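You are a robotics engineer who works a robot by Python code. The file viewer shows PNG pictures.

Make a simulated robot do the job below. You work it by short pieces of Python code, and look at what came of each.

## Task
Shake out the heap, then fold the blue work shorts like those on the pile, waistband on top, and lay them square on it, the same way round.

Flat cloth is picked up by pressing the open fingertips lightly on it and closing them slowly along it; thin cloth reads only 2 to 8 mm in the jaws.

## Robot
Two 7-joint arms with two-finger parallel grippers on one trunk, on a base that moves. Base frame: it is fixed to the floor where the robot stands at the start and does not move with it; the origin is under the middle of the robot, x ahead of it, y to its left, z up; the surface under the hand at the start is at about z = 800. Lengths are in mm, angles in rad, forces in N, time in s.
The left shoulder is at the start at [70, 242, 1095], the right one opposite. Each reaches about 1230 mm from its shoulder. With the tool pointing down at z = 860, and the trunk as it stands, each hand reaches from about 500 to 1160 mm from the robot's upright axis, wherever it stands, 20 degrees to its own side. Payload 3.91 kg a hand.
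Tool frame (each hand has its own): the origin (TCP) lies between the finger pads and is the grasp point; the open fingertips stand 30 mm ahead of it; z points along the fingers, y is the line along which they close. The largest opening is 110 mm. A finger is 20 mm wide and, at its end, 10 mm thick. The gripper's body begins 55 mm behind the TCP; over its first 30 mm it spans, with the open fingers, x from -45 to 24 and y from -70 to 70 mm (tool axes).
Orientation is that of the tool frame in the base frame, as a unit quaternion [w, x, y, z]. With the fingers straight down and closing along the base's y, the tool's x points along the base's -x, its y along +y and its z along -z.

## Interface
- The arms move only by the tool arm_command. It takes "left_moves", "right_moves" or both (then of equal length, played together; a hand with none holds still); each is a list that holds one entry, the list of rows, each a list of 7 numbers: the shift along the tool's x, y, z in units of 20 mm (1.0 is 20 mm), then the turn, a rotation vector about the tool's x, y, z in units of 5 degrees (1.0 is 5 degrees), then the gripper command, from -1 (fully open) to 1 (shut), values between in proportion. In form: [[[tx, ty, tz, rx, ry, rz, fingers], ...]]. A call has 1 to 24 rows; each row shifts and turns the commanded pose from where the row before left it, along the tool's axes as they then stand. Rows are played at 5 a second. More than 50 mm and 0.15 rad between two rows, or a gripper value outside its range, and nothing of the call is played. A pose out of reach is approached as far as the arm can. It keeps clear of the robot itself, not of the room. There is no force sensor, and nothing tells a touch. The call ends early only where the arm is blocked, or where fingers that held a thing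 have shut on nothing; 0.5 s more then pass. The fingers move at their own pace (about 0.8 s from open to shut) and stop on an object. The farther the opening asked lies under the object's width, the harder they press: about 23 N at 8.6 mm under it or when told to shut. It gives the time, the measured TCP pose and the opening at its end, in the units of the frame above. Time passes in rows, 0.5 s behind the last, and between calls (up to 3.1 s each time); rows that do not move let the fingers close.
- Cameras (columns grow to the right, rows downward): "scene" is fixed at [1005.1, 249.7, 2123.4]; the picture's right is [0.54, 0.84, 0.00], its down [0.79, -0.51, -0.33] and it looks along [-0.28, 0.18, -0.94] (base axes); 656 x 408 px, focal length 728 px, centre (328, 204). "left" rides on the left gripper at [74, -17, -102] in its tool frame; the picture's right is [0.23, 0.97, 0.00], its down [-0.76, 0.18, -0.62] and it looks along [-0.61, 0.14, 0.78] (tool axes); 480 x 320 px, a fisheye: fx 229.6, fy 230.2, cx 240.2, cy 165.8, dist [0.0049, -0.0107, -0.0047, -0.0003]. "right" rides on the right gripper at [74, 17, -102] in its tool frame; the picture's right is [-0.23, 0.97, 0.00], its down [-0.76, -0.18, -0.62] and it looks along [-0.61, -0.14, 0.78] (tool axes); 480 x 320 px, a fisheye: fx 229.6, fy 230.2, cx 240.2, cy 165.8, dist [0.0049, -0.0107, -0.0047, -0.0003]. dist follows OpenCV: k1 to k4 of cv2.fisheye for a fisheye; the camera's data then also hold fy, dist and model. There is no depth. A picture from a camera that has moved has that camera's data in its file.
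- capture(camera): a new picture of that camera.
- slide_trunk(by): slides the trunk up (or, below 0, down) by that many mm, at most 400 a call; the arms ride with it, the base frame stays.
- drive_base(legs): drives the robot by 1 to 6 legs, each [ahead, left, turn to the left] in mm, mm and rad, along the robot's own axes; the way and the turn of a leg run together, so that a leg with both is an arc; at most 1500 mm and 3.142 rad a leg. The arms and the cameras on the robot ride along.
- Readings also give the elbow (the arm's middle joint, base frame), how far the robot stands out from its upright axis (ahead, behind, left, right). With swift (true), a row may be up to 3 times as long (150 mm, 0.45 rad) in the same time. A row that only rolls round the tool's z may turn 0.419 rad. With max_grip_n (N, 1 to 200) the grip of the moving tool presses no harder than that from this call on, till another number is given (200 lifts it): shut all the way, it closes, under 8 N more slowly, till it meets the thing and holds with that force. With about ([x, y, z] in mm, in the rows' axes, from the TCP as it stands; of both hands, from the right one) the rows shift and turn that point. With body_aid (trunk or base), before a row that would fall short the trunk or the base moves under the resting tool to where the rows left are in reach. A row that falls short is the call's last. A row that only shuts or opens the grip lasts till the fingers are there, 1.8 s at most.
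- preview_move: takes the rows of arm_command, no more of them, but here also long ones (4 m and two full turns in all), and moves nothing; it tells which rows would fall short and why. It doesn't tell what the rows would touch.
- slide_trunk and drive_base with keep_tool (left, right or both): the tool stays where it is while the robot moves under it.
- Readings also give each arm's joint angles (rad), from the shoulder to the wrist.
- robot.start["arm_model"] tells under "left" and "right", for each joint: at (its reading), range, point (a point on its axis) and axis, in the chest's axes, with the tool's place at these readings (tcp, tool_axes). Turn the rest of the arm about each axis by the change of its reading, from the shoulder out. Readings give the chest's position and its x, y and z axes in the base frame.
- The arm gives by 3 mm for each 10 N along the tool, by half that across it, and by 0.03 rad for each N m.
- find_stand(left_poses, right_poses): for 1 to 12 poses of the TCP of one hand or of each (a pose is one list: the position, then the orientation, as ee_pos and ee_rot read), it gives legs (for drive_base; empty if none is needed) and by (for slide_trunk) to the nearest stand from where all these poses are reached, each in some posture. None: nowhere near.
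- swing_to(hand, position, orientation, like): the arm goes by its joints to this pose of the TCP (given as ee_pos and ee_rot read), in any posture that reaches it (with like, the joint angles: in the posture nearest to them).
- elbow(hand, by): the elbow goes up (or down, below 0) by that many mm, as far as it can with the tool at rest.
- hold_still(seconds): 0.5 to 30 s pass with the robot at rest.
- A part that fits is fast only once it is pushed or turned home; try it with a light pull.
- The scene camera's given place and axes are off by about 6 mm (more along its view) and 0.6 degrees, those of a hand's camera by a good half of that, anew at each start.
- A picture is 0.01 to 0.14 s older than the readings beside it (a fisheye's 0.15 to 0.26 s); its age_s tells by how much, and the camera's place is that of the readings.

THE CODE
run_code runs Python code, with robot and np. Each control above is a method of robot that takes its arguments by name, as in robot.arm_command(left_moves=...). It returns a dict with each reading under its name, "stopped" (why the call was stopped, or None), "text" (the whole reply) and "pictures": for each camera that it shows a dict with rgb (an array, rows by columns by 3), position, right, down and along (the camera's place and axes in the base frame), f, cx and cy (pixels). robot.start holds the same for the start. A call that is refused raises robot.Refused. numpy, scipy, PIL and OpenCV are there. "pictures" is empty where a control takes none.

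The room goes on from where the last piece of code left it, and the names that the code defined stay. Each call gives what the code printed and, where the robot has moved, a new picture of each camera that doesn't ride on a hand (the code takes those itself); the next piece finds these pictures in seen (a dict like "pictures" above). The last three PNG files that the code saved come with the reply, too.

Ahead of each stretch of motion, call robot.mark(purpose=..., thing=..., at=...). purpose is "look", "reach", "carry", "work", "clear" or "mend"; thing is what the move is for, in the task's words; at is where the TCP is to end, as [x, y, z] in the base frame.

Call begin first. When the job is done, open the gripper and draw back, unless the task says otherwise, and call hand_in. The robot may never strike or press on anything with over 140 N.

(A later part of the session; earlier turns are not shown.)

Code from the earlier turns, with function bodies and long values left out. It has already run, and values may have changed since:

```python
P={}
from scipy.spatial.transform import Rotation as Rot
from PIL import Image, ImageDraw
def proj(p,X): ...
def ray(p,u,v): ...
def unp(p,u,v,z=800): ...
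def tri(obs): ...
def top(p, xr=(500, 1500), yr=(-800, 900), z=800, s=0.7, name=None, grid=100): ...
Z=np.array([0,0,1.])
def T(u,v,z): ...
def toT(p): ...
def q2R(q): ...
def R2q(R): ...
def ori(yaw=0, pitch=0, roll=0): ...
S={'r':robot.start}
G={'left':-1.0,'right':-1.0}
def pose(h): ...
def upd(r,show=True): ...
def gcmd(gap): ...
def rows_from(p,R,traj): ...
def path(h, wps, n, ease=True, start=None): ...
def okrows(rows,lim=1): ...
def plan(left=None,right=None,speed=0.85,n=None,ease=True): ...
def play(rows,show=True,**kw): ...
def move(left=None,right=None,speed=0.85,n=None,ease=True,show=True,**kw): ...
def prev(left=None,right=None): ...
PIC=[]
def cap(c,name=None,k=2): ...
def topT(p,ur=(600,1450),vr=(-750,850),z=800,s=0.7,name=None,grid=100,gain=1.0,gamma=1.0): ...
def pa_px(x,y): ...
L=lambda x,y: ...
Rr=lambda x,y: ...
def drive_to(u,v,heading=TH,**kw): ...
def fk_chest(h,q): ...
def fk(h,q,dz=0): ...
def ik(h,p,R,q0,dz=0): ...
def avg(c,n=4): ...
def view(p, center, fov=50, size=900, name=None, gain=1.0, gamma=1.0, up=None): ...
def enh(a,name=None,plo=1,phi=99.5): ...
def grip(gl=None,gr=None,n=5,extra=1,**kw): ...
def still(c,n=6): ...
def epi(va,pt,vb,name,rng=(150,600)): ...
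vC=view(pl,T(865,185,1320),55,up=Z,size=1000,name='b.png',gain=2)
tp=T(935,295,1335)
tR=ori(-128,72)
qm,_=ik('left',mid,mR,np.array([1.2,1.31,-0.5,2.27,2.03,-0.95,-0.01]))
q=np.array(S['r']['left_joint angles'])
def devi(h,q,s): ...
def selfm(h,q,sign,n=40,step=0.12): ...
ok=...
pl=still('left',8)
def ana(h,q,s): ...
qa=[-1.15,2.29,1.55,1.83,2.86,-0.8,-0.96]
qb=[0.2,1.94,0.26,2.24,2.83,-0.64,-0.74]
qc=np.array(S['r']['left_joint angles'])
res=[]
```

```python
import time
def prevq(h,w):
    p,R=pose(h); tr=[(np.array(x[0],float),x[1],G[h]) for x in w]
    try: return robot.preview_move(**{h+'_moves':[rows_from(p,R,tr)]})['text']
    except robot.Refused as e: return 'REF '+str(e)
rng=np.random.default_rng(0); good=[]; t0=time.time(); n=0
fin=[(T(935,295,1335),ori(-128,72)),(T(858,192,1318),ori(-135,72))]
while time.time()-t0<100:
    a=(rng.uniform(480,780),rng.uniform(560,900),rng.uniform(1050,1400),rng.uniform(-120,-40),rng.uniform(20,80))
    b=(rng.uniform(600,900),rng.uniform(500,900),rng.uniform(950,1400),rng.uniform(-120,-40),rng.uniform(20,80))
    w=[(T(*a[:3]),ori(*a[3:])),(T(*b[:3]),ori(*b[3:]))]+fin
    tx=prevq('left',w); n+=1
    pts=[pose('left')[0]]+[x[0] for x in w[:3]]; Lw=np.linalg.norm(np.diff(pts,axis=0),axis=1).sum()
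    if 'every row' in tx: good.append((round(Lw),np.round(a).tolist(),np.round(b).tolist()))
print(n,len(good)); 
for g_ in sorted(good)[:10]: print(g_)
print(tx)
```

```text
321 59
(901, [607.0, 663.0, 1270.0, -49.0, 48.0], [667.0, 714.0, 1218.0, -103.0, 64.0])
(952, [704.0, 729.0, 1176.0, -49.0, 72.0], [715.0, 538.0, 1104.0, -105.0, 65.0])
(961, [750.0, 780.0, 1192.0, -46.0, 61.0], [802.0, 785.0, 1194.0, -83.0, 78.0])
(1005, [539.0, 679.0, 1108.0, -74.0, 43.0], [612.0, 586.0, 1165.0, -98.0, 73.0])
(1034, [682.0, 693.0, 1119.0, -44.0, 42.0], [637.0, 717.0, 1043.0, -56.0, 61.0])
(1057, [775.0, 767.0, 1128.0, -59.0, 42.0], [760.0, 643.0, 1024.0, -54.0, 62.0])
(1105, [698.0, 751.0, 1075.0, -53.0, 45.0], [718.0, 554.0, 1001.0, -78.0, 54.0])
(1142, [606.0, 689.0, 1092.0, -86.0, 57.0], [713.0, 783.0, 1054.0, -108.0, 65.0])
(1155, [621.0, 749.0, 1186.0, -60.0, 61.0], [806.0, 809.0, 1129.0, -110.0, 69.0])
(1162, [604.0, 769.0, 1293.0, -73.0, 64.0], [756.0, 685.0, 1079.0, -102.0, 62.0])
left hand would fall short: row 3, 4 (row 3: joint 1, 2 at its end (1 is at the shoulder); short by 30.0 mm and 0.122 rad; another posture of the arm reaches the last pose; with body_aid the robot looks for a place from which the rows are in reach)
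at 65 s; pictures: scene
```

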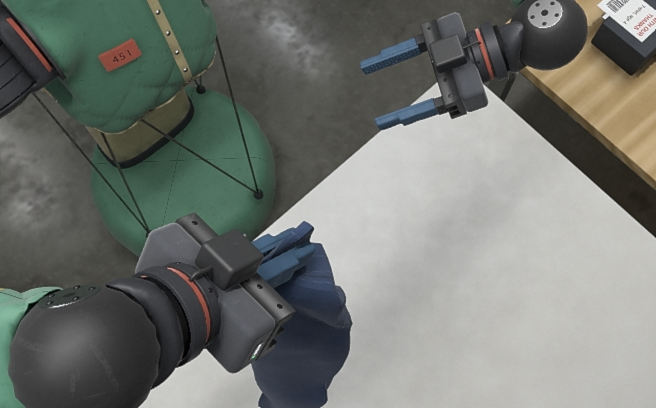

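```python
later=[(T(850,550,1300),ori(-90,20)),(T(1090,500,850),ori(-20,0)),(T(1090,105,850),ori(0,0))]
def mk(a,b): return [(T(*a[:3]),ori(*a[3:])),(T(*b[:3]),ori(*b[3:]))]
def Lw(a,b):
    pts=[pose('left')[0],T(*a[:3]),T(*b[:3]),fin[0][0]]; return round(np.linalg.norm(np.diff(pts,axis=0),axis=1).sum())
t0=time.time(); out=[]
for L_,a,b in sorted(good)[:14]:
    a=np.array(a);b=np.array(b)
    tx=prevq('left',mk(a,b)+fin+later)
    k=sum('every row' in prevq('left',mk(a+rng.normal(0,1,5)*[15,15,15,3,3],b+rng.normal(0,1,5)*[15,15,15,3,3])+fin+later) for _ in range(8))
    print(L_,a,b,k,tx[:110])
```

```text
901 [ 607.  663. 1270.  -49.   48.] [ 667.  714. 1218. -103.   64.] 0 left hand would fall short: row 6, 7 (row 6: joint 3, 7 at its end (1 is at the shoulder); short by 140.0 mm a
952 [ 704.  729. 1176.  -49.   72.] [ 715.  538. 1104. -105.   65.] 0 left hand would fall short: row 6, 7 (row 6: joint 3, 7 at its end (1 is at the shoulder); short by 140.0 mm a
961 [ 750.  780. 1192.  -46.   61.] [ 802.  785. 1194.  -83.   78.] 0 left hand would fall short: row 6, 7 (row 6: joint 3, 7 at its end (1 is at the shoulder); short by 140.0 mm a
1005 [ 539.  679. 1108.  -74.   43.] [ 612.  586. 1165.  -98.   73.] 0 left hand would fall short: row 6, 7 (row 6: joint 3, 7 at its end (1 is at the shoulder); short by 140.0 mm a
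1034 [ 682.  693. 1119.  -44.   42.] [ 637.  717. 1043.  -56.   61.] 0 left hand would fall short: row 6, 7 (row 6: joint 3, 7 at its end (1 is at the shoulder); short by 140.0 mm a
1057 [ 775.  767. 1128.  -59.   42.] [ 760.  643. 1024.  -54.   62.] 0 left hand would fall short: row 6, 7 (row 6: joint 3, 7 at its end (1 is at the shoulder); short by 140.0 mm a
1105 [ 698.  751. 1075.  -53.   45.] [ 718.  554. 1001.  -78.   54.] 0 left hand would fall short: row 6, 7 (row 6: joint 3, 7 at its end (1 is at the shoulder); short by 140.0 mm a
1142 [ 606.  689. 1092.  -86.   57.] [ 713.  783. 1054. -108.   65.] 0 left hand would fall short: row 6, 7 (row 6: joint 3, 7 at its end (1 is at the shoulder); short by 140.0 mm a
1155 [ 621.  749. 1186.  -60.   61.] [ 806.  809. 1129. -110.   69.] 0 left hand would fall short: row 6, 7 (row 6: joint 3, 7 at its end (1 is at the shoulder); short by 140.0 mm a
1162 [ 604.  769. 1293.  -73.   64.] [ 756.  685. 1079. -102.   62.] 0 left hand would fall short: row 6, 7 (row 6: joint 3, 7 at its end (1 is at the shoulder); short by 140.0 mm a
1168 [ 513.  571. 1235. -100.   58.] [ 689.  677. 1014.  -88.   54.] 0 left hand would fall short: row 6, 7 (row 6: joint 3, 7 at its end (1 is at the shoulder); short by 140.0 mm a
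1183 [ 690.  852. 1168.  -91.   21.] [ 808.  845. 1139.  -49.   69.] 0 left hand would fall short: row 6, 7 (row 6: joint 3, 7 at its end (1 is at the shoulder); short by 140.0 mm a
1195 [ 484.  802. 1301.  -68.   57.] [ 622.  599. 1208.  -88.   80.] 0 left hand would fall short: row 6, 7 (row 6: joint 3, 7 at its end (1 is at the shoulder); short by 140.0 mm a
1204 [ 490.  605. 1341.  -65.   79.] [ 827.  738. 1193. -119.   67.] 0 left hand would fall short: row 6, 7 (row 6: joint 3, 7 at its end (1 is at the shoulder); short by 140.0 mm a
at 65 s; pictures: scene
```

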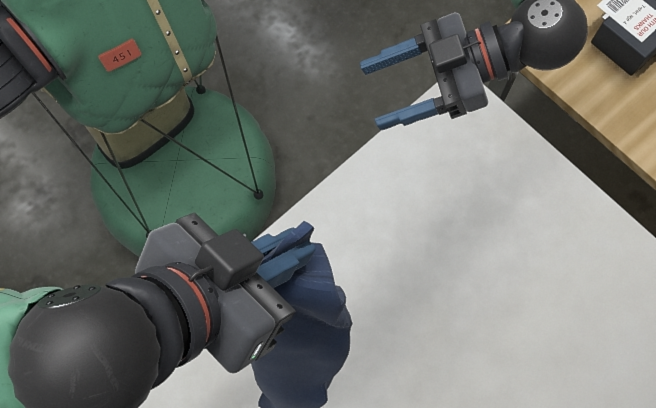

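```python
good=[]; t0=time.time(); n=0
while time.time()-t0<150:
    a=np.array((rng.uniform(580,800),rng.uniform(640,850),rng.uniform(1120,1350),rng.uniform(-45,10),rng.uniform(50,100)))
    b=np.array((rng.uniform(620,850),rng.uniform(520,800),rng.uniform(1050,1300),rng.uniform(-100,-20),rng.uniform(10,60)))
    tx=prevq('left',mk(a,b)+fin+later); n+=1
    if 'every row' in tx: good.append((Lw(a,b),np.round(a).tolist(),np.round(b).tolist()))
print(n,len(good))
for L_,a,b in sorted(good)[:10]:
    a=np.array(a);b=np.array(b)
    k=sum('every row' in prevq('left',mk(a+rng.normal(0,1,5)*[15,15,15,3,3],b+rng.normal(0,1,5)*[15,15,15,3,3])+fin+later) for _ in range(8))
    print(L_,a,b,k)
```

```text
294 4
929 [ 706.  743. 1163.    7.   57.] [ 695.  701. 1233.  -90.   56.] 1
934 [ 674.  755. 1216.    3.   65.] [ 646.  702. 1224.  -94.   46.] 2
1085 [ 684.  829. 1190.  -18.  100.] [ 663.  712. 1166.  -38.   60.] 4
1139 [ 731.  830. 1213.    7.  100.] [ 825.  543. 1069.  -33.   50.] 8
at 65 s; pictures: scene
```

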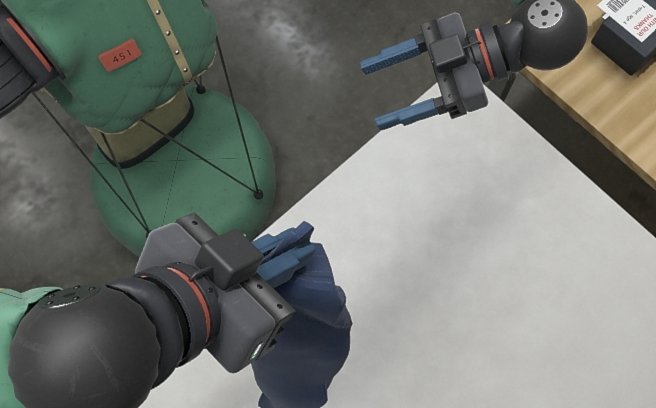

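```python
cands=[((730,790,1240,0,98),(820,560,1170,-42,50)),((730,800,1220,3,100),(820,560,1130,-38,50)),((731,815,1213,5,100),(825,550,1100,-35,50)),((731,830,1213,7,100),(825,543,1069,-33,50))]
for a,b in cands:
    a=np.array(a,float);b=np.array(b,float)
    k=sum('every row' in prevq('left',mk(a+rng.normal(0,1,5)*[15,15,15,3,3],b+rng.normal(0,1,5)*[15,15,15,3,3])+fin+later) for _ in range(10))
    print(a,b,Lw(a,b),k)
    if k>=10: break
robot.mark(purpose='reach',thing='other waistband corner of the shorts',at=tp.tolist())
w=mk(a,b)
r=move(left=w,speed=0.95)
tx=prevq('left',fin+later); print(tx)
```

```text
[ 730.  790. 1240.    0.   98.] [ 820.  560. 1170.  -42.   50.] 970 6
[ 730.  800. 1220.    3.  100.] [ 820.  560. 1130.  -38.   50.] 1020 8
[ 731.  815. 1213.    5.  100.] [ 825.  550. 1100.  -35.   50.] 1077 9
[ 731.  830. 1213.    7.  100.] [ 825.  543. 1069.  -33.   50.] 1140 9
t 75.2 stopped: None base [102.9, 323.1, 0.167] chest z 1089.2
  left T [ 826.3  543.4 1068.4] z [ 0.64 -0.42 -0.64] y [0.55 0.84 0.  ] gap 64.0 q [ 0.91  1.04 -0.53  2.32  1.2  -1.33  0.48]
  right T [ 889.5  150.8 1539.3] z [ 0.01  0.76 -0.64] y [-1.   -0.05 -0.07] gap 6.8 q [ 2.4   0.67 -1.74  1.31 -0.4   1.42  2.32]
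every row is in reach
at 76 s; pictures: scene
```

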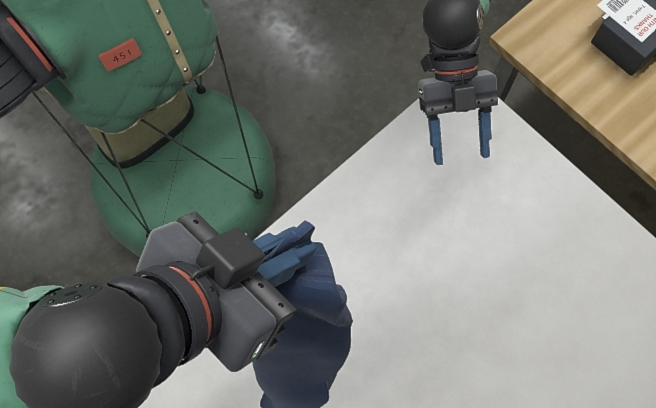

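```python
r=move(left=[(tp,tR,gcmd(64))],speed=0.85); print(r['left_elbow'])
def still(c,n=6):
    ps=[robot.capture(camera=c)['pictures'][c] for _ in range(n)]
    p=dict(ps[-1]); p['rgb']=np.mean([x['rgb'] for x in ps],0).round().astype(np.uint8); P[c]=p; PIC.append(p); return p
for _ in range(3): pl=still('left',4)
pl=still('left',8); plE=pl
vE=view(pl,T(865,185,1320),55,up=Z,size=1000,name='b.png',gain=2); enh(vE['rgb'],'a.png',phi=95)
```

```text
t 81.8 stopped: None base [102.9, 323.1, 0.167] chest z 1089.1
  left T [ 935.7  293.8 1334.4] z [-0.58 -0.75 -0.31] y [ 0.79 -0.61 -0.01] gap 64.0 q [ 1.39  0.2  -0.49  1.32  2.25 -1.8  -0.7 ]
  right T [ 889.6  148.3 1539.1] z [ 0.01  0.77 -0.64] y [-1.   -0.05 -0.07] gap 6.8 q [ 2.4   0.67 -1.74  1.32 -0.4   1.42  2.32]
[639.0, 749.0, 1027.0]
at 82 s; pictures: scene, b.png, a.png
```

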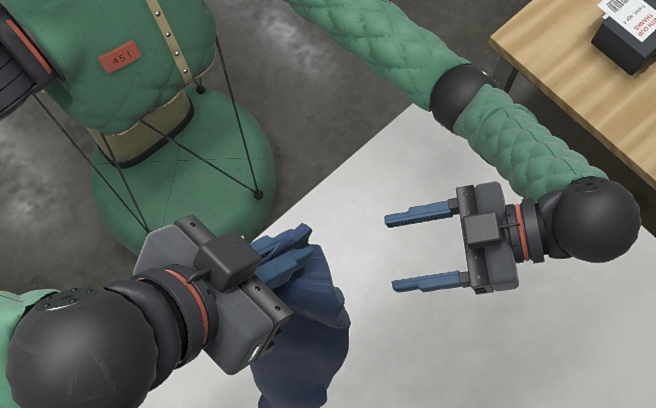

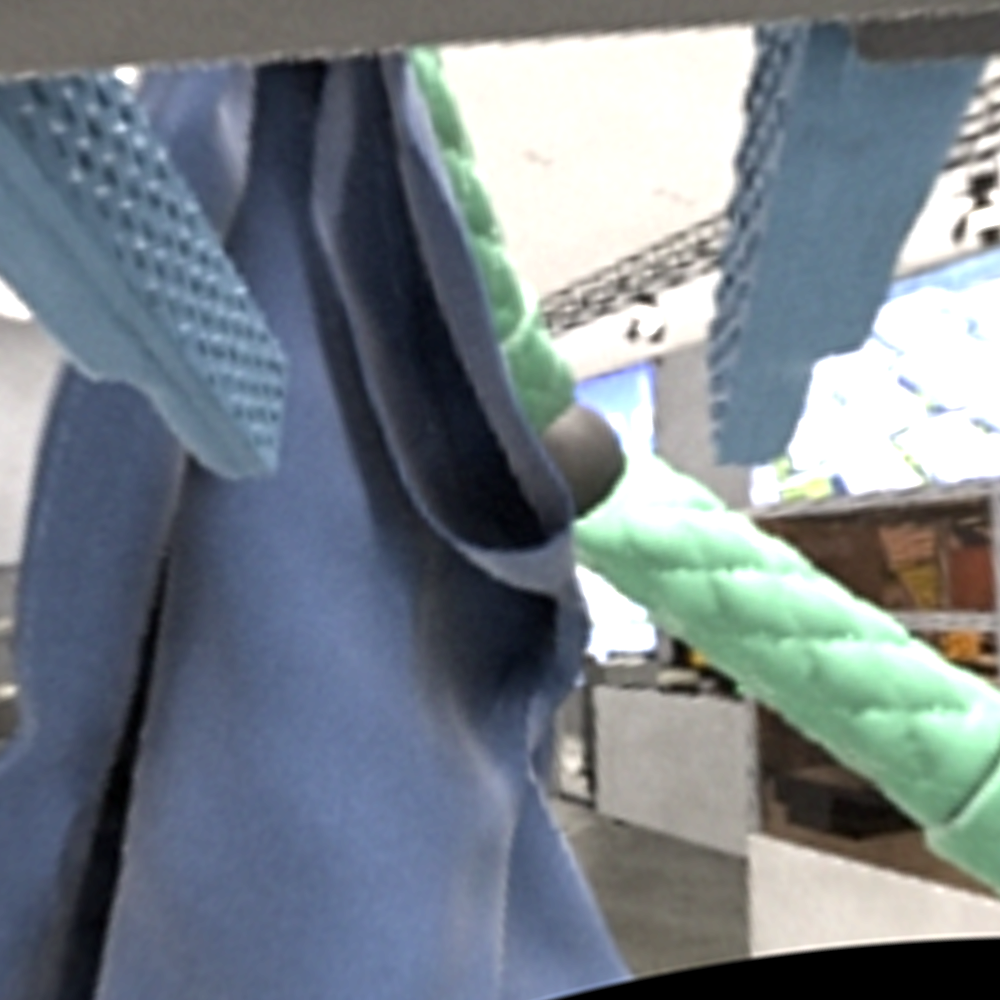

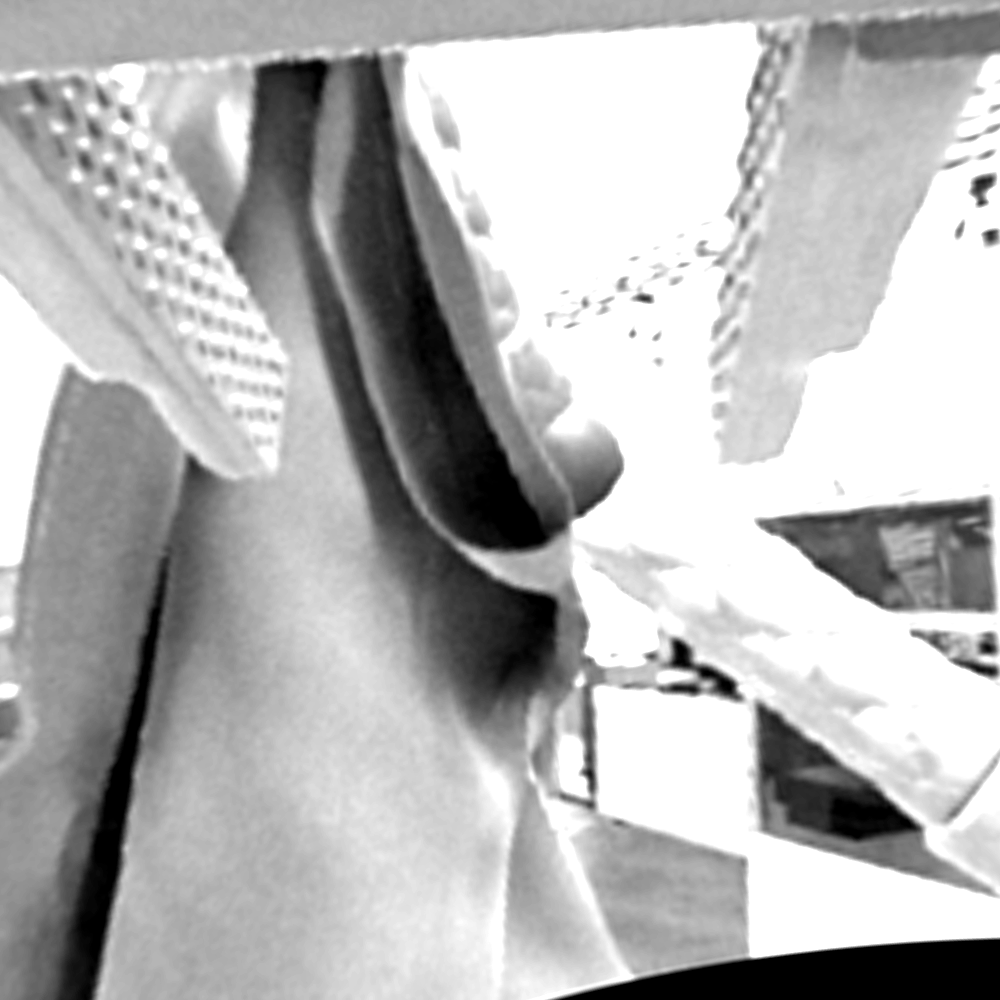

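```python
def curve_tri(va,pt,vb,poly):
    d=ray(va,*pt); ss=np.arange(100,500,0.5); X=va['position']+ss[:,None]*d; uv=proj(vb,X)
    poly=np.array(poly,float); t=np.linspace(0,len(poly)-1,400); pp=np.stack([np.interp(t,np.arange(len(poly)),poly[:,i]) for i in(0,1)],1)
    D=np.linalg.norm(uv[:,None]-pp[None],axis=2).min(1); i=D.argmin(); return X[i],D[i]
inC=[(388,200),(392,290),(415,400),(440,500),(455,532),(492,550)]; outC=[(440,200),(470,280),(490,400),(515,470),(533,505),(520,538),(492,550)]
Rg=ori(-131,72); ax=Rg.as_matrix(); c0=T(865,187,1315)
for nm,pts,poly in[('inner',[(318,215),(350,320),(380,420),(415,500),(455,542)],inC),('outer',[(405,180),(440,310),(490,420),(525,490),(545,530)],outC)]:
    for pt in pts:
        X,e=curve_tri(vE,pt,vC,poly); print(nm,pt,np.round(toT(X)),round(e,1),'tool',np.round(ax.T@(X-c0)))
for pt in [(500,550),(372,520),(415,600),(300,300),(555,600),(585,630)]:
    d=ray(vE,*pt); print(pt,[np.round(ax.T@(vE['position']+d*s-c0)).tolist() for s in(220,250,280,310)])
```

```text
inner (318, 215) [ 904.  151. 1401.] 0.4 tool [-83.  53. -25.]
inner (350, 320) [ 897.  158. 1370.] 0.5 tool [-53.  43. -16.]
inner (380, 420) [ 890.  163. 1342.] 0.4 tool [-27.  34.  -7.]
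inner (415, 500) [ 883.  171. 1320.] 0.1 tool [-5. 24. -1.]
inner (455, 542) [ 873.  176. 1309.] 0.2 tool [ 5. 14.  5.]
outer (405, 180) [ 880.  157. 1414.] 0.2 tool [-98.  31. -19.]
outer (440, 310) [ 872.  164. 1375.] 0.1 tool [-62.  21.  -6.]
outer (490, 420) [ 865.  179. 1342.] 0.4 tool [-28.   5.  -2.]
outer (525, 490) [ 857.  185. 1323.] 0.3 tool [-10.  -5.   3.]
outer (545, 530) [ 857.  194. 1312.] 0.3 tool [  3. -11.   1.]
(500, 550) [[18.0, -4.0, -24.0], [7.0, 1.0, 3.0], [-3.0, 6.0, 31.0], [-14.0, 11.0, 59.0]]
(372, 520) [[14.0, 24.0, -33.0], [3.0, 33.0, -7.0], [-8.0, 42.0, 20.0], [-19.0, 51.0, 46.0]]
(415, 600) [[30.0, 15.0, -24.0], [21.0, 23.0, 3.0], [12.0, 30.0, 31.0], [3.0, 38.0, 59.0]]
(300, 300) [[-27.0, 37.0, -61.0], [-44.0, 48.0, -39.0], [-60.0, 58.0, -16.0], [-77.0, 69.0, 7.0]]
(555, 600) [[28.0, -16.0, -19.0], [19.0, -13.0, 10.0], [10.0, -9.0, 38.0], [1.0, -6.0, 66.0]]
(585, 630) [[34.0, -23.0, -16.0], [26.0, -20.0, 13.0], [18.0, -18.0, 41.0], [10.0, -16.0, 70.0]]
at 82 s; pictures: none, as the robot has not moved
```

```python
RgL=Rg*Rot.from_euler('z',np.radians(-24))
gL=c0+ax@np.array([-7.5,3.7,12]); zL=RgL.as_matrix()[:,2]
w=[(gL-zL*90,RgL,gcmd(52)),(gL-zL*55,RgL)]
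print(prevq('left',w+[(gL,RgL)]))
robot.mark(purpose='reach',thing='other waistband corner of the shorts',at=gL.tolist())
r=move(left=w,speed=0.6)
for _ in range(2): pl=still('left',4)
pl=still('left',8); plF=pl
vF=view(pl,gL,60,up=Z,size=1000,name='b.png',gain=2)
im=Image.open('b.png'); d=ImageDraw.Draw(im); M=RgL.as_matrix()
for s in(-1,1):
  for zz in(-10,30):
    pts=[tuple(proj(vF,gL+M@np.array([x,s*y,zz]))) for x,y in((-10,26),(10,26),(10,36),(-10,36),(-10,26))]; d.line(pts,fill=(255,0,0) if zz<0 else (255,255,0),width=2)
im.save('b.png')
```

```text
every row is in reach
t 84.2 stopped: None base [102.8, 323.1, 0.167] chest z 1089.1
  left T [ 892.9  213.3 1335. ] z [-0.62 -0.72 -0.31] y [ 0.77 -0.5  -0.38] gap 52.0 q [ 1.42  0.16 -0.6   1.38  2.3  -1.68 -0.3 ]
  right T [ 889.7  148.3 1539.1] z [ 0.01  0.77 -0.64] y [-1.   -0.05 -0.07] gap 6.8 q [ 2.4   0.67 -1.74  1.32 -0.4   1.42  2.32]
at 85 s; pictures: scene, b.png
```

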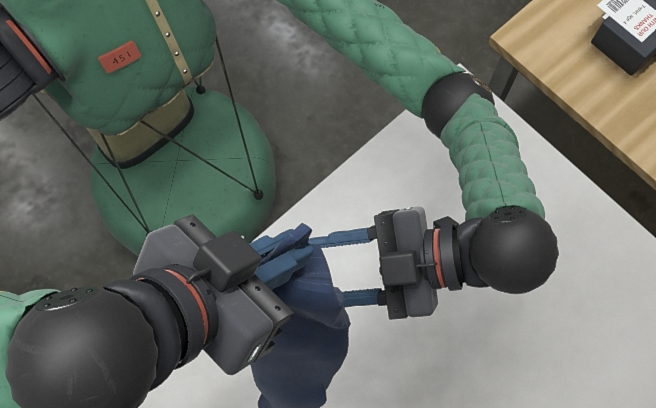

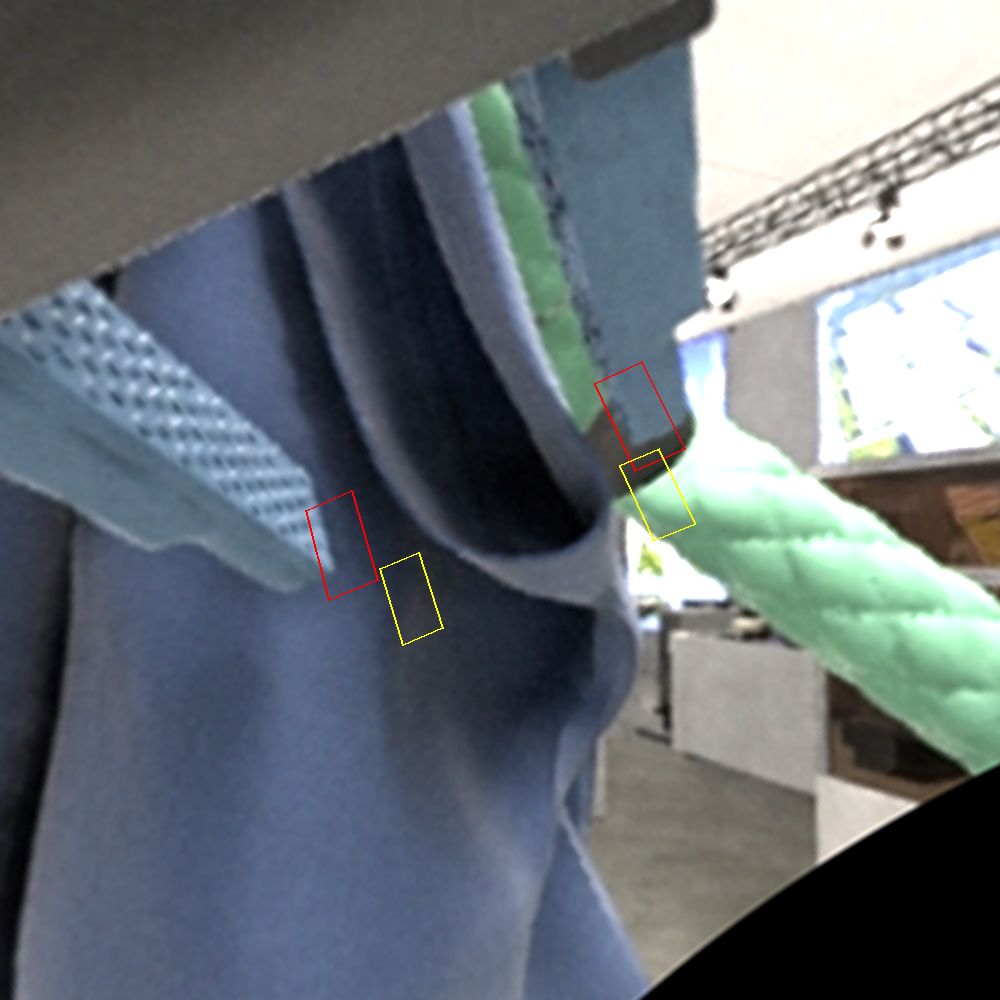

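```python
gL2=gL+M@np.array([-2,0,0])
r=move(left=[(gL2,RgL)],speed=0.4)
pl=still('left',6); vF=view(pl,gL,70,up=Z,size=900,name='b.png',gain=2)
```

```text
t 85.9 stopped: None base [102.8, 323.1, 0.167] chest z 1088.3
  left T [ 858.8  174.2 1320.5] z [-0.63 -0.72 -0.3 ] y [ 0.77 -0.51 -0.39] gap 52.0 q [ 1.39  0.14 -0.64  1.46  2.28 -1.6  -0.26]
  right T [ 889.6  148.4 1539. ] z [ 0.01  0.77 -0.64] y [-1.   -0.05 -0.07] gap 6.8 q [ 2.4   0.67 -1.74  1.31 -0.4   1.42  2.32]
at 88 s; pictures: scene, b.png
```

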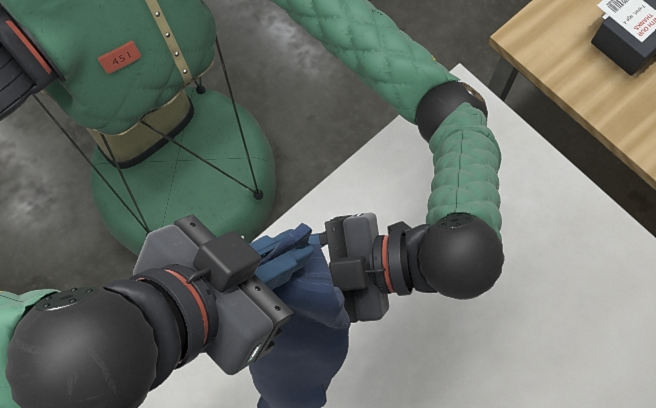

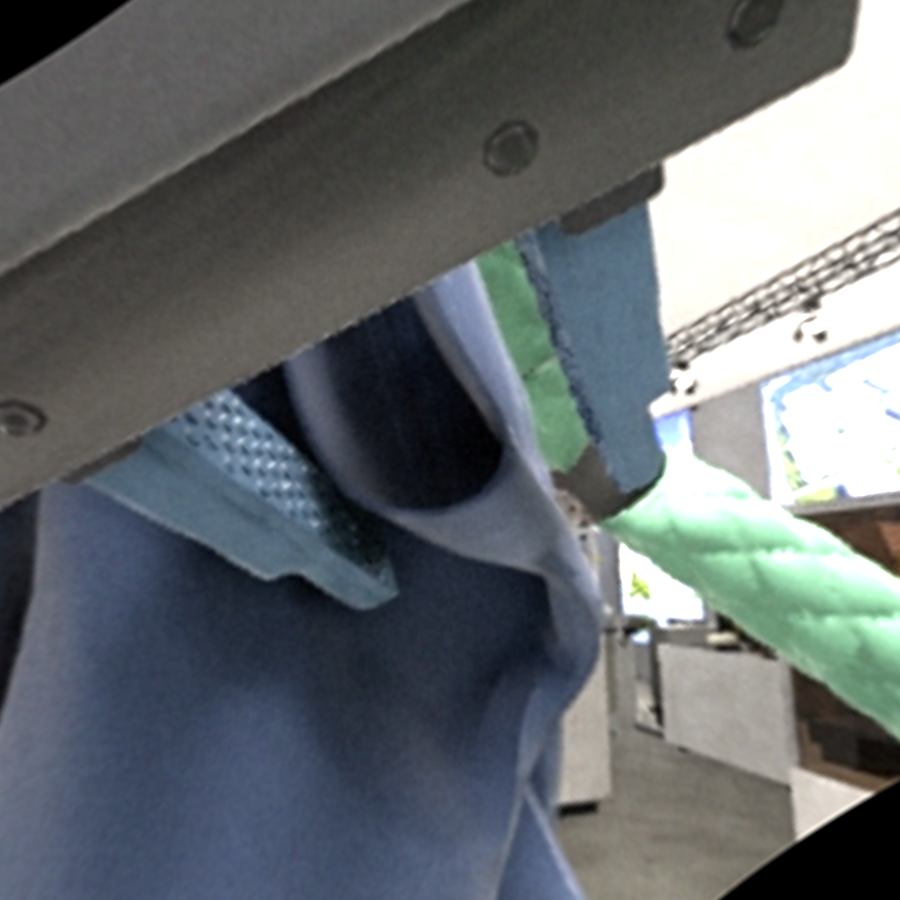

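```python
wl=[(T(870,330,1370),ori(-110,55)),(T(890,500,1400),ori(-90,30))]
wr=[(T(890,215,1500),ori(90,50)),(T(890,260,1410),ori(90,50))]
rr=prev(left=wl,right=wr)
robot.mark(purpose='work',thing='shake out the shorts: spread the waistband',at=wl[-1][0].tolist())
r=grip(gl=1,n=3,extra=1)
if 'every row' in rr['text'] and r['left_finger_gap']>0.8:
    r=move(left=wl,right=wr,speed=0.65)
def raw(c,name,gain=1.8,n=4):
    p=still(c,n); im=Image.fromarray(np.clip(p['rgb']*gain,0,255).astype(np.uint8))
    if c!='scene': im=im.rotate(180)
    im.resize((im.width*2,im.height*2),Image.LANCZOS).save(name); return p
raw('left','a.png'); raw('right','b.png'); ps=still('scene',4); vs=view(ps,T(890,380,1350),30,name='c.png',gain=2)
```

```text
every row is in reach
t 90.0 stopped: None base [102.8, 323.1, 0.167] chest z 1088.3
  left T [ 859.   174.  1320.9] z [-0.63 -0.72 -0.31] y [ 0.77 -0.51 -0.39] gap 3.4 q [ 1.39  0.14 -0.64  1.46  2.28 -1.6  -0.26]
  right T [ 889.5  148.1 1539. ] z [ 0.01  0.77 -0.64] y [-1.   -0.05 -0.07] gap 6.8 q [ 2.4   0.67 -1.74  1.31 -0.4   1.42  2.32]
t 93.3 stopped: None base [102.8, 323.1, 0.167] chest z 1089.3
  left T [ 888.7  498.5 1397.2] z [ 0.   -0.5  -0.86] y [ 1.   -0.    0.01] gap 3.4 q [ 1.86  0.73 -1.03  1.52  2.11 -1.84 -0.48]
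  right T [ 888.4  269.7 1409.2] z [-0.01  0.77 -0.63] y [-1. -0.  0.] gap 7.3 q [ 2.33  0.64 -1.79  1.56 -0.43  1.11  2.42]
at 100 s; pictures: scene, a.png, b.png, c.png
```

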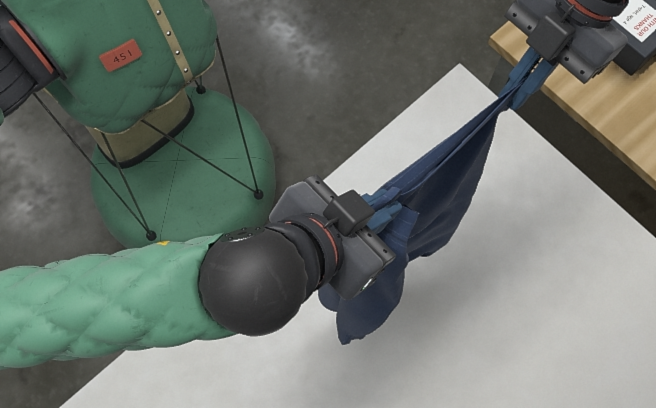

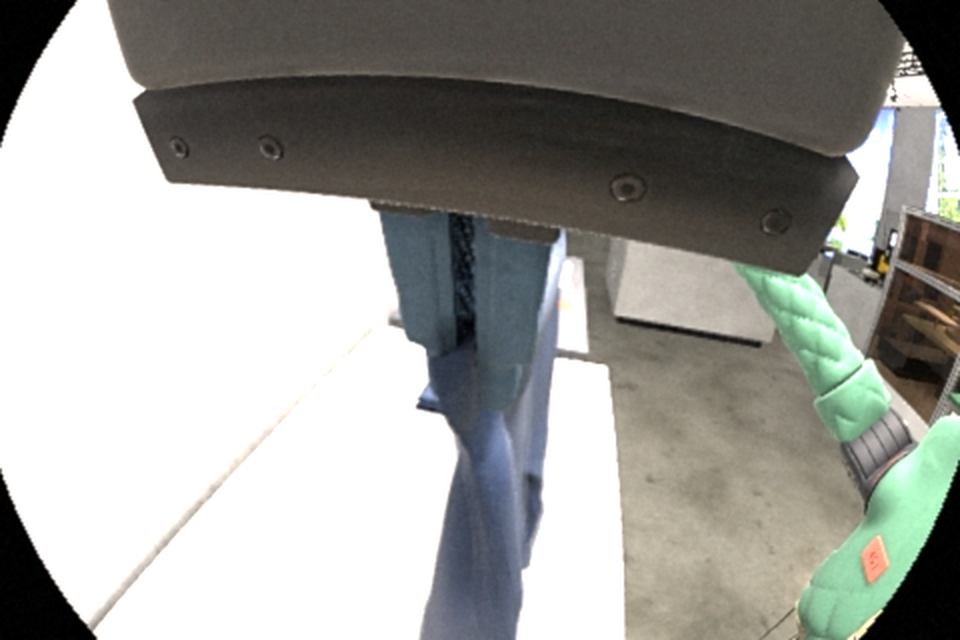

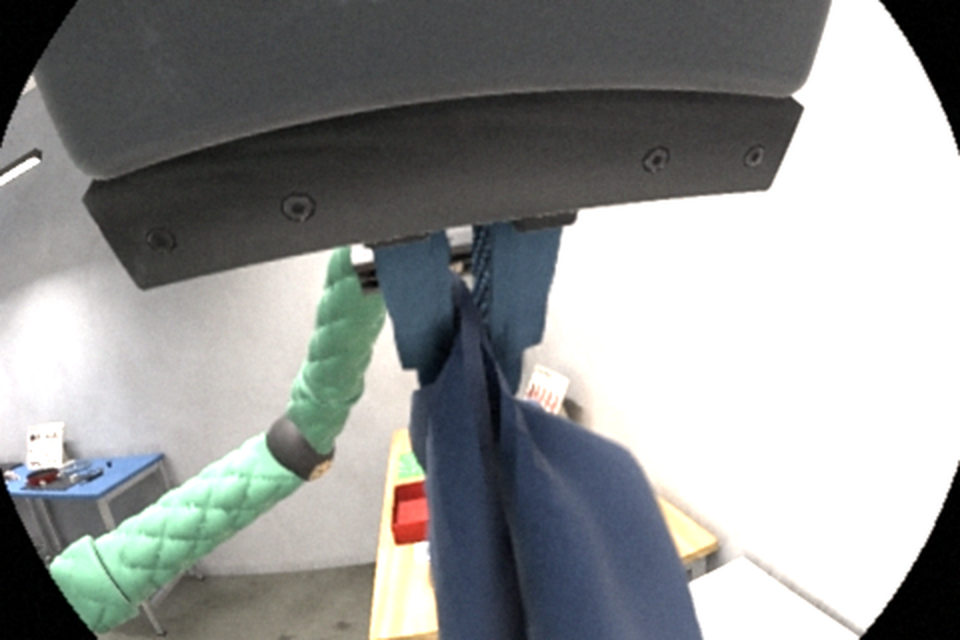

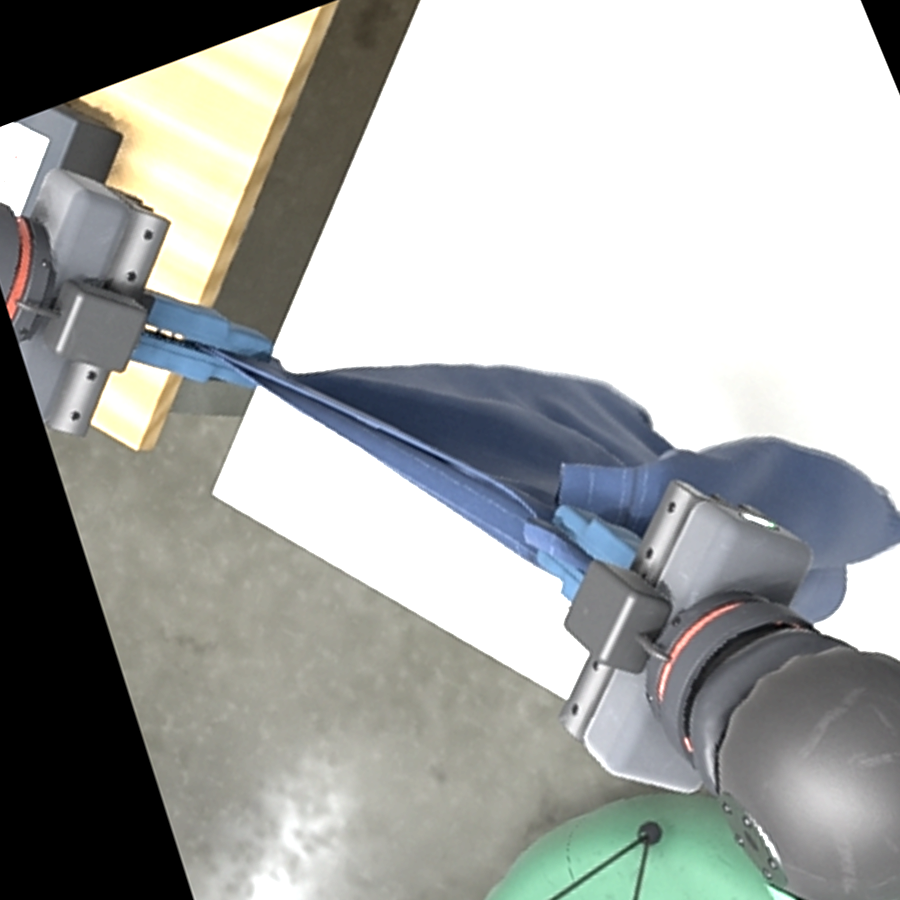

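```python
r=robot.capture(camera='scene'); print({k:v for k,v in r.items() if 'ee_pos' in k})
ps=still('scene',8); vs=view(ps,T(900,290,1390),11,name='c.png',gain=2)
pr=still('right',8); view(pr,T(890,285,1385),70,up=Z,name='b.png',gain=2);
```

```text
{}
at 100 s; pictures: c.png, b.png
```

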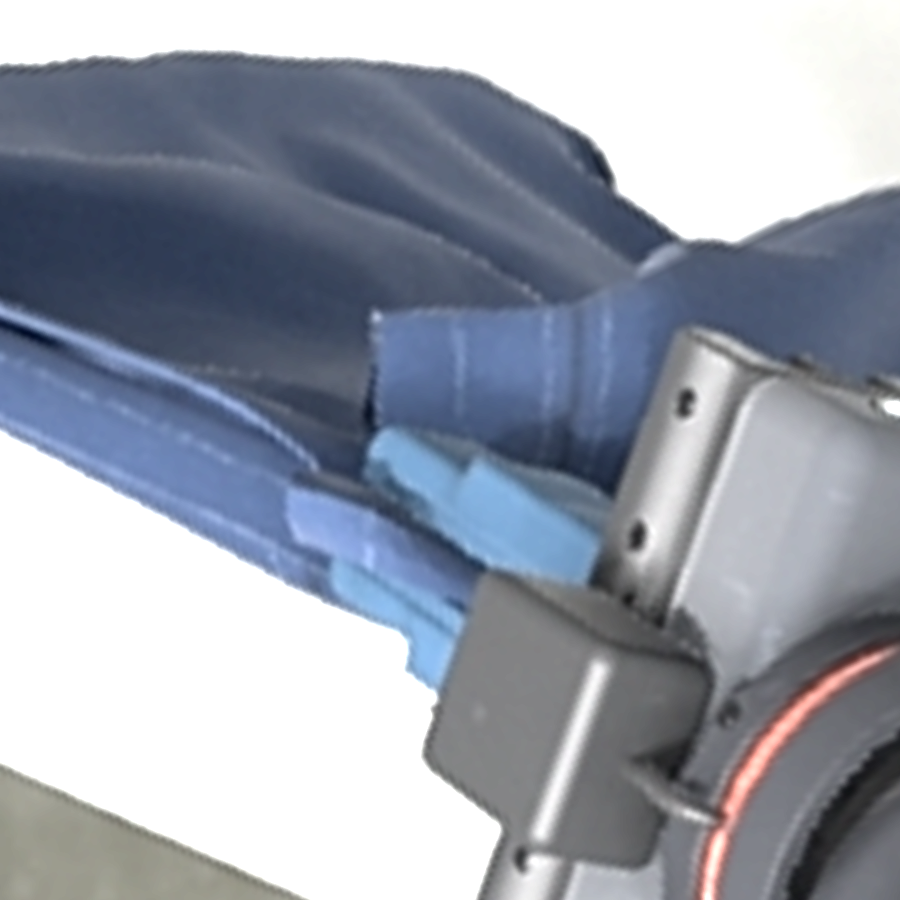

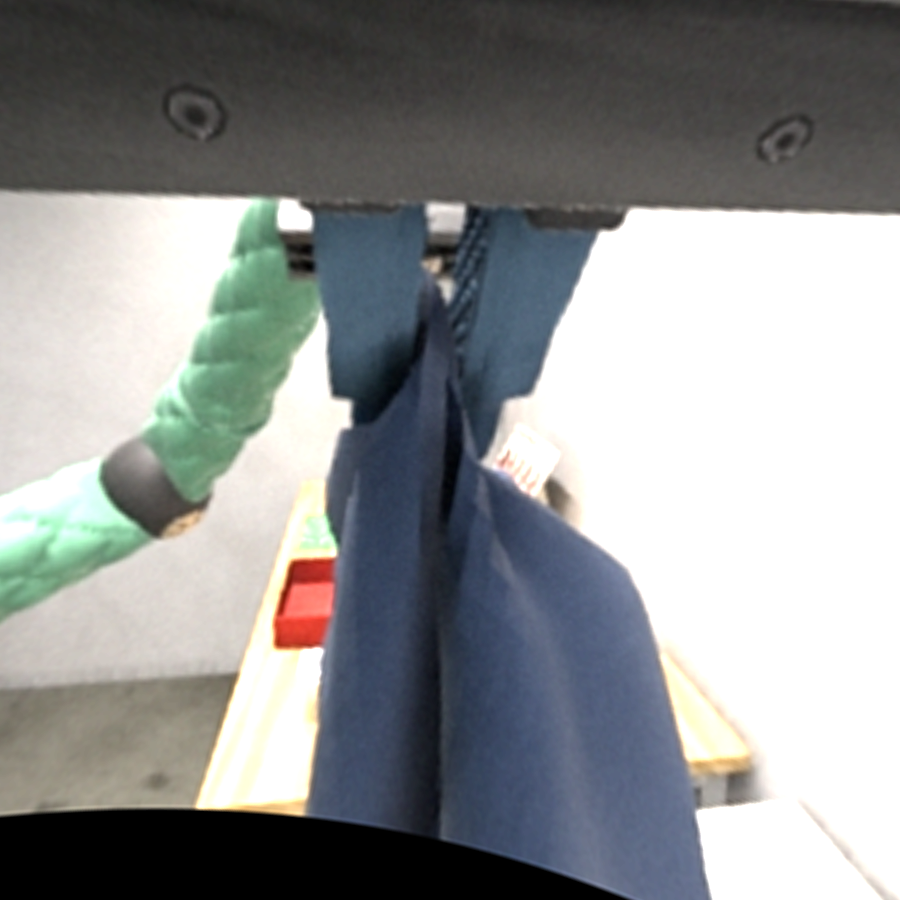

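```python
wl=[(T(890,430,1525),ori(-90,35))]
wr1=[(T(890,285,1395),ori(90,55))]
wr2=[(T(870,200,1350),ori(85,62),gcmd(66)),(T(840,110,1220),ori(78,72))]
print(prevq('left',wl)); print(prevq('right',wr1+wr2))
robot.mark(purpose='mend',thing='regrip the shorts at the true waistband corner',at=wr2[-1][0].tolist())
r=move(left=wl,right=wr1,speed=0.6)
r=grip(gr=gcmd(60),n=2,extra=1,show=False)
r=move(right=wr2,speed=0.8)
r=upd(robot.hold_still(seconds=1.5),False)
for _ in range(3): still('right',4)
prA=still('right',8); vA=view(prA,T(890,420,1230),65,up=Z,size=1000,name='b.png',gain=2); raw('left','a.png');
```

```text
every row is in reach
every row is in reach
t 101.4 stopped: None base [102.8, 323.1, 0.167] chest z 1087.8
  left T [ 891.4  430.7 1523.2] z [ 0.   -0.56 -0.83] y [1. 0. 0.] gap 3.4 q [ 2.02  0.54 -1.02  1.27  2.15 -1.87 -0.43]
  right T [ 890.2  277.8 1399.4] z [ 0.    0.82 -0.57] y [-1.  0.  0.] gap 7.5 q [ 2.29  0.65 -1.77  1.59 -0.41  1.03  2.41]
t 106.8 stopped: None base [102.8, 323.1, 0.167] chest z 1088.0
  left T [ 891.3  430.9 1526.8] z [ 0.   -0.57 -0.82] y [ 1. -0.  0.] gap 3.4 q [ 2.02  0.54 -1.02  1.26  2.15 -1.87 -0.43]
  right T [ 840.3  109.  1220.5] z [ 0.2   0.93 -0.31] y [-0.98  0.21 -0.  ] gap 65.5 q [ 2.11  1.14 -1.82  2.04 -0.45  0.65  2.27]
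at 119 s; pictures: scene, b.png, a.png
```

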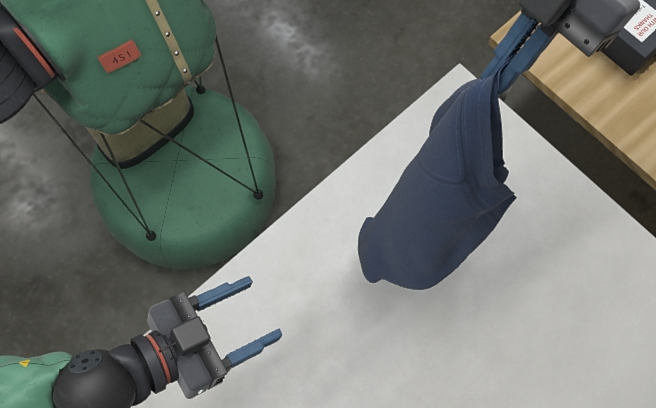

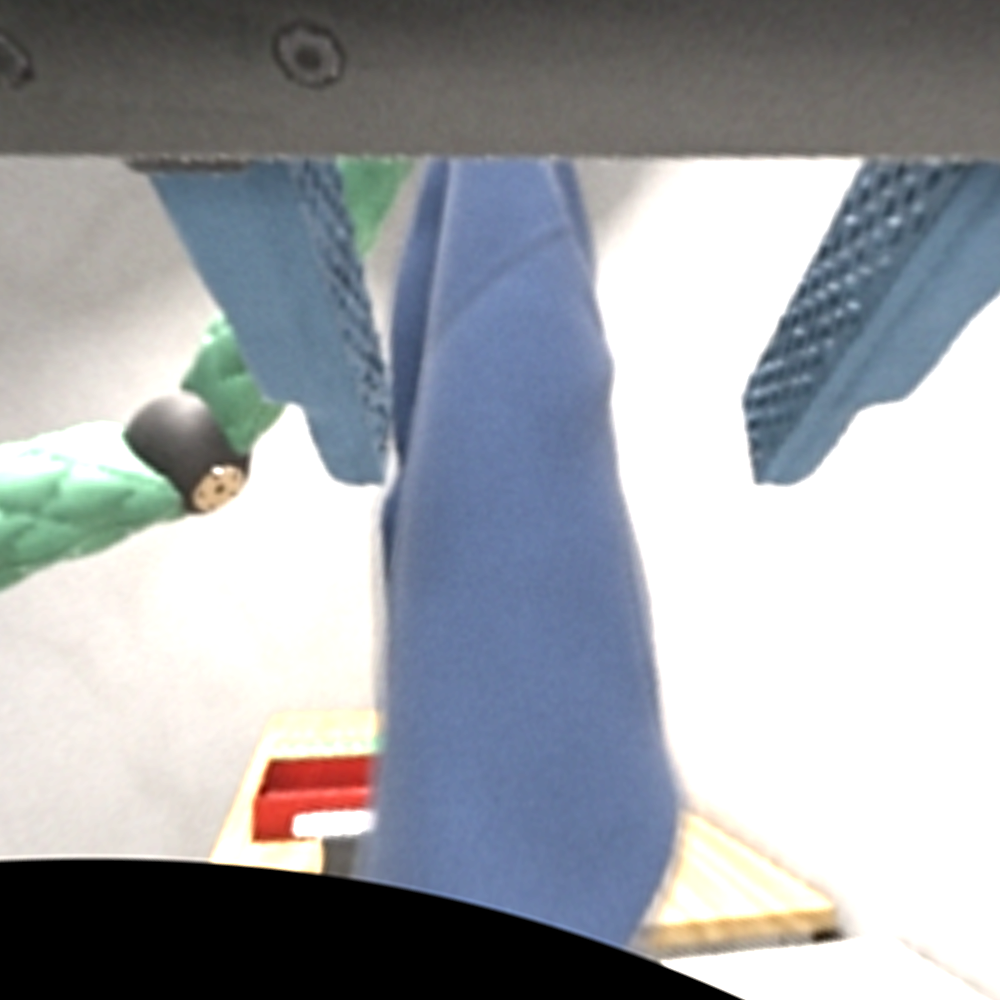

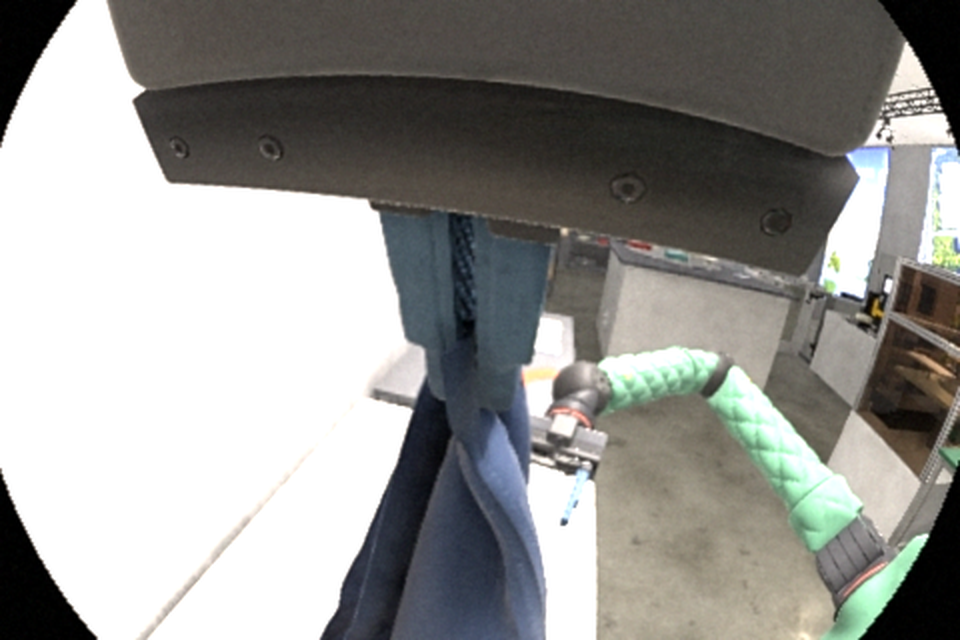

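```python
ps=still('scene',8); vs=view(ps,T(930,410,1330),20,size=1000,name='c.png',gain=2); enh(vs['rgb'],'a.png',phi=97)
prA=still('right',8); vA=view(prA,T(890,420,1230),65,up=Z,size=1000,name='b.png',gain=2)
```

```text
at 119 s; pictures: c.png, a.png, b.png
```

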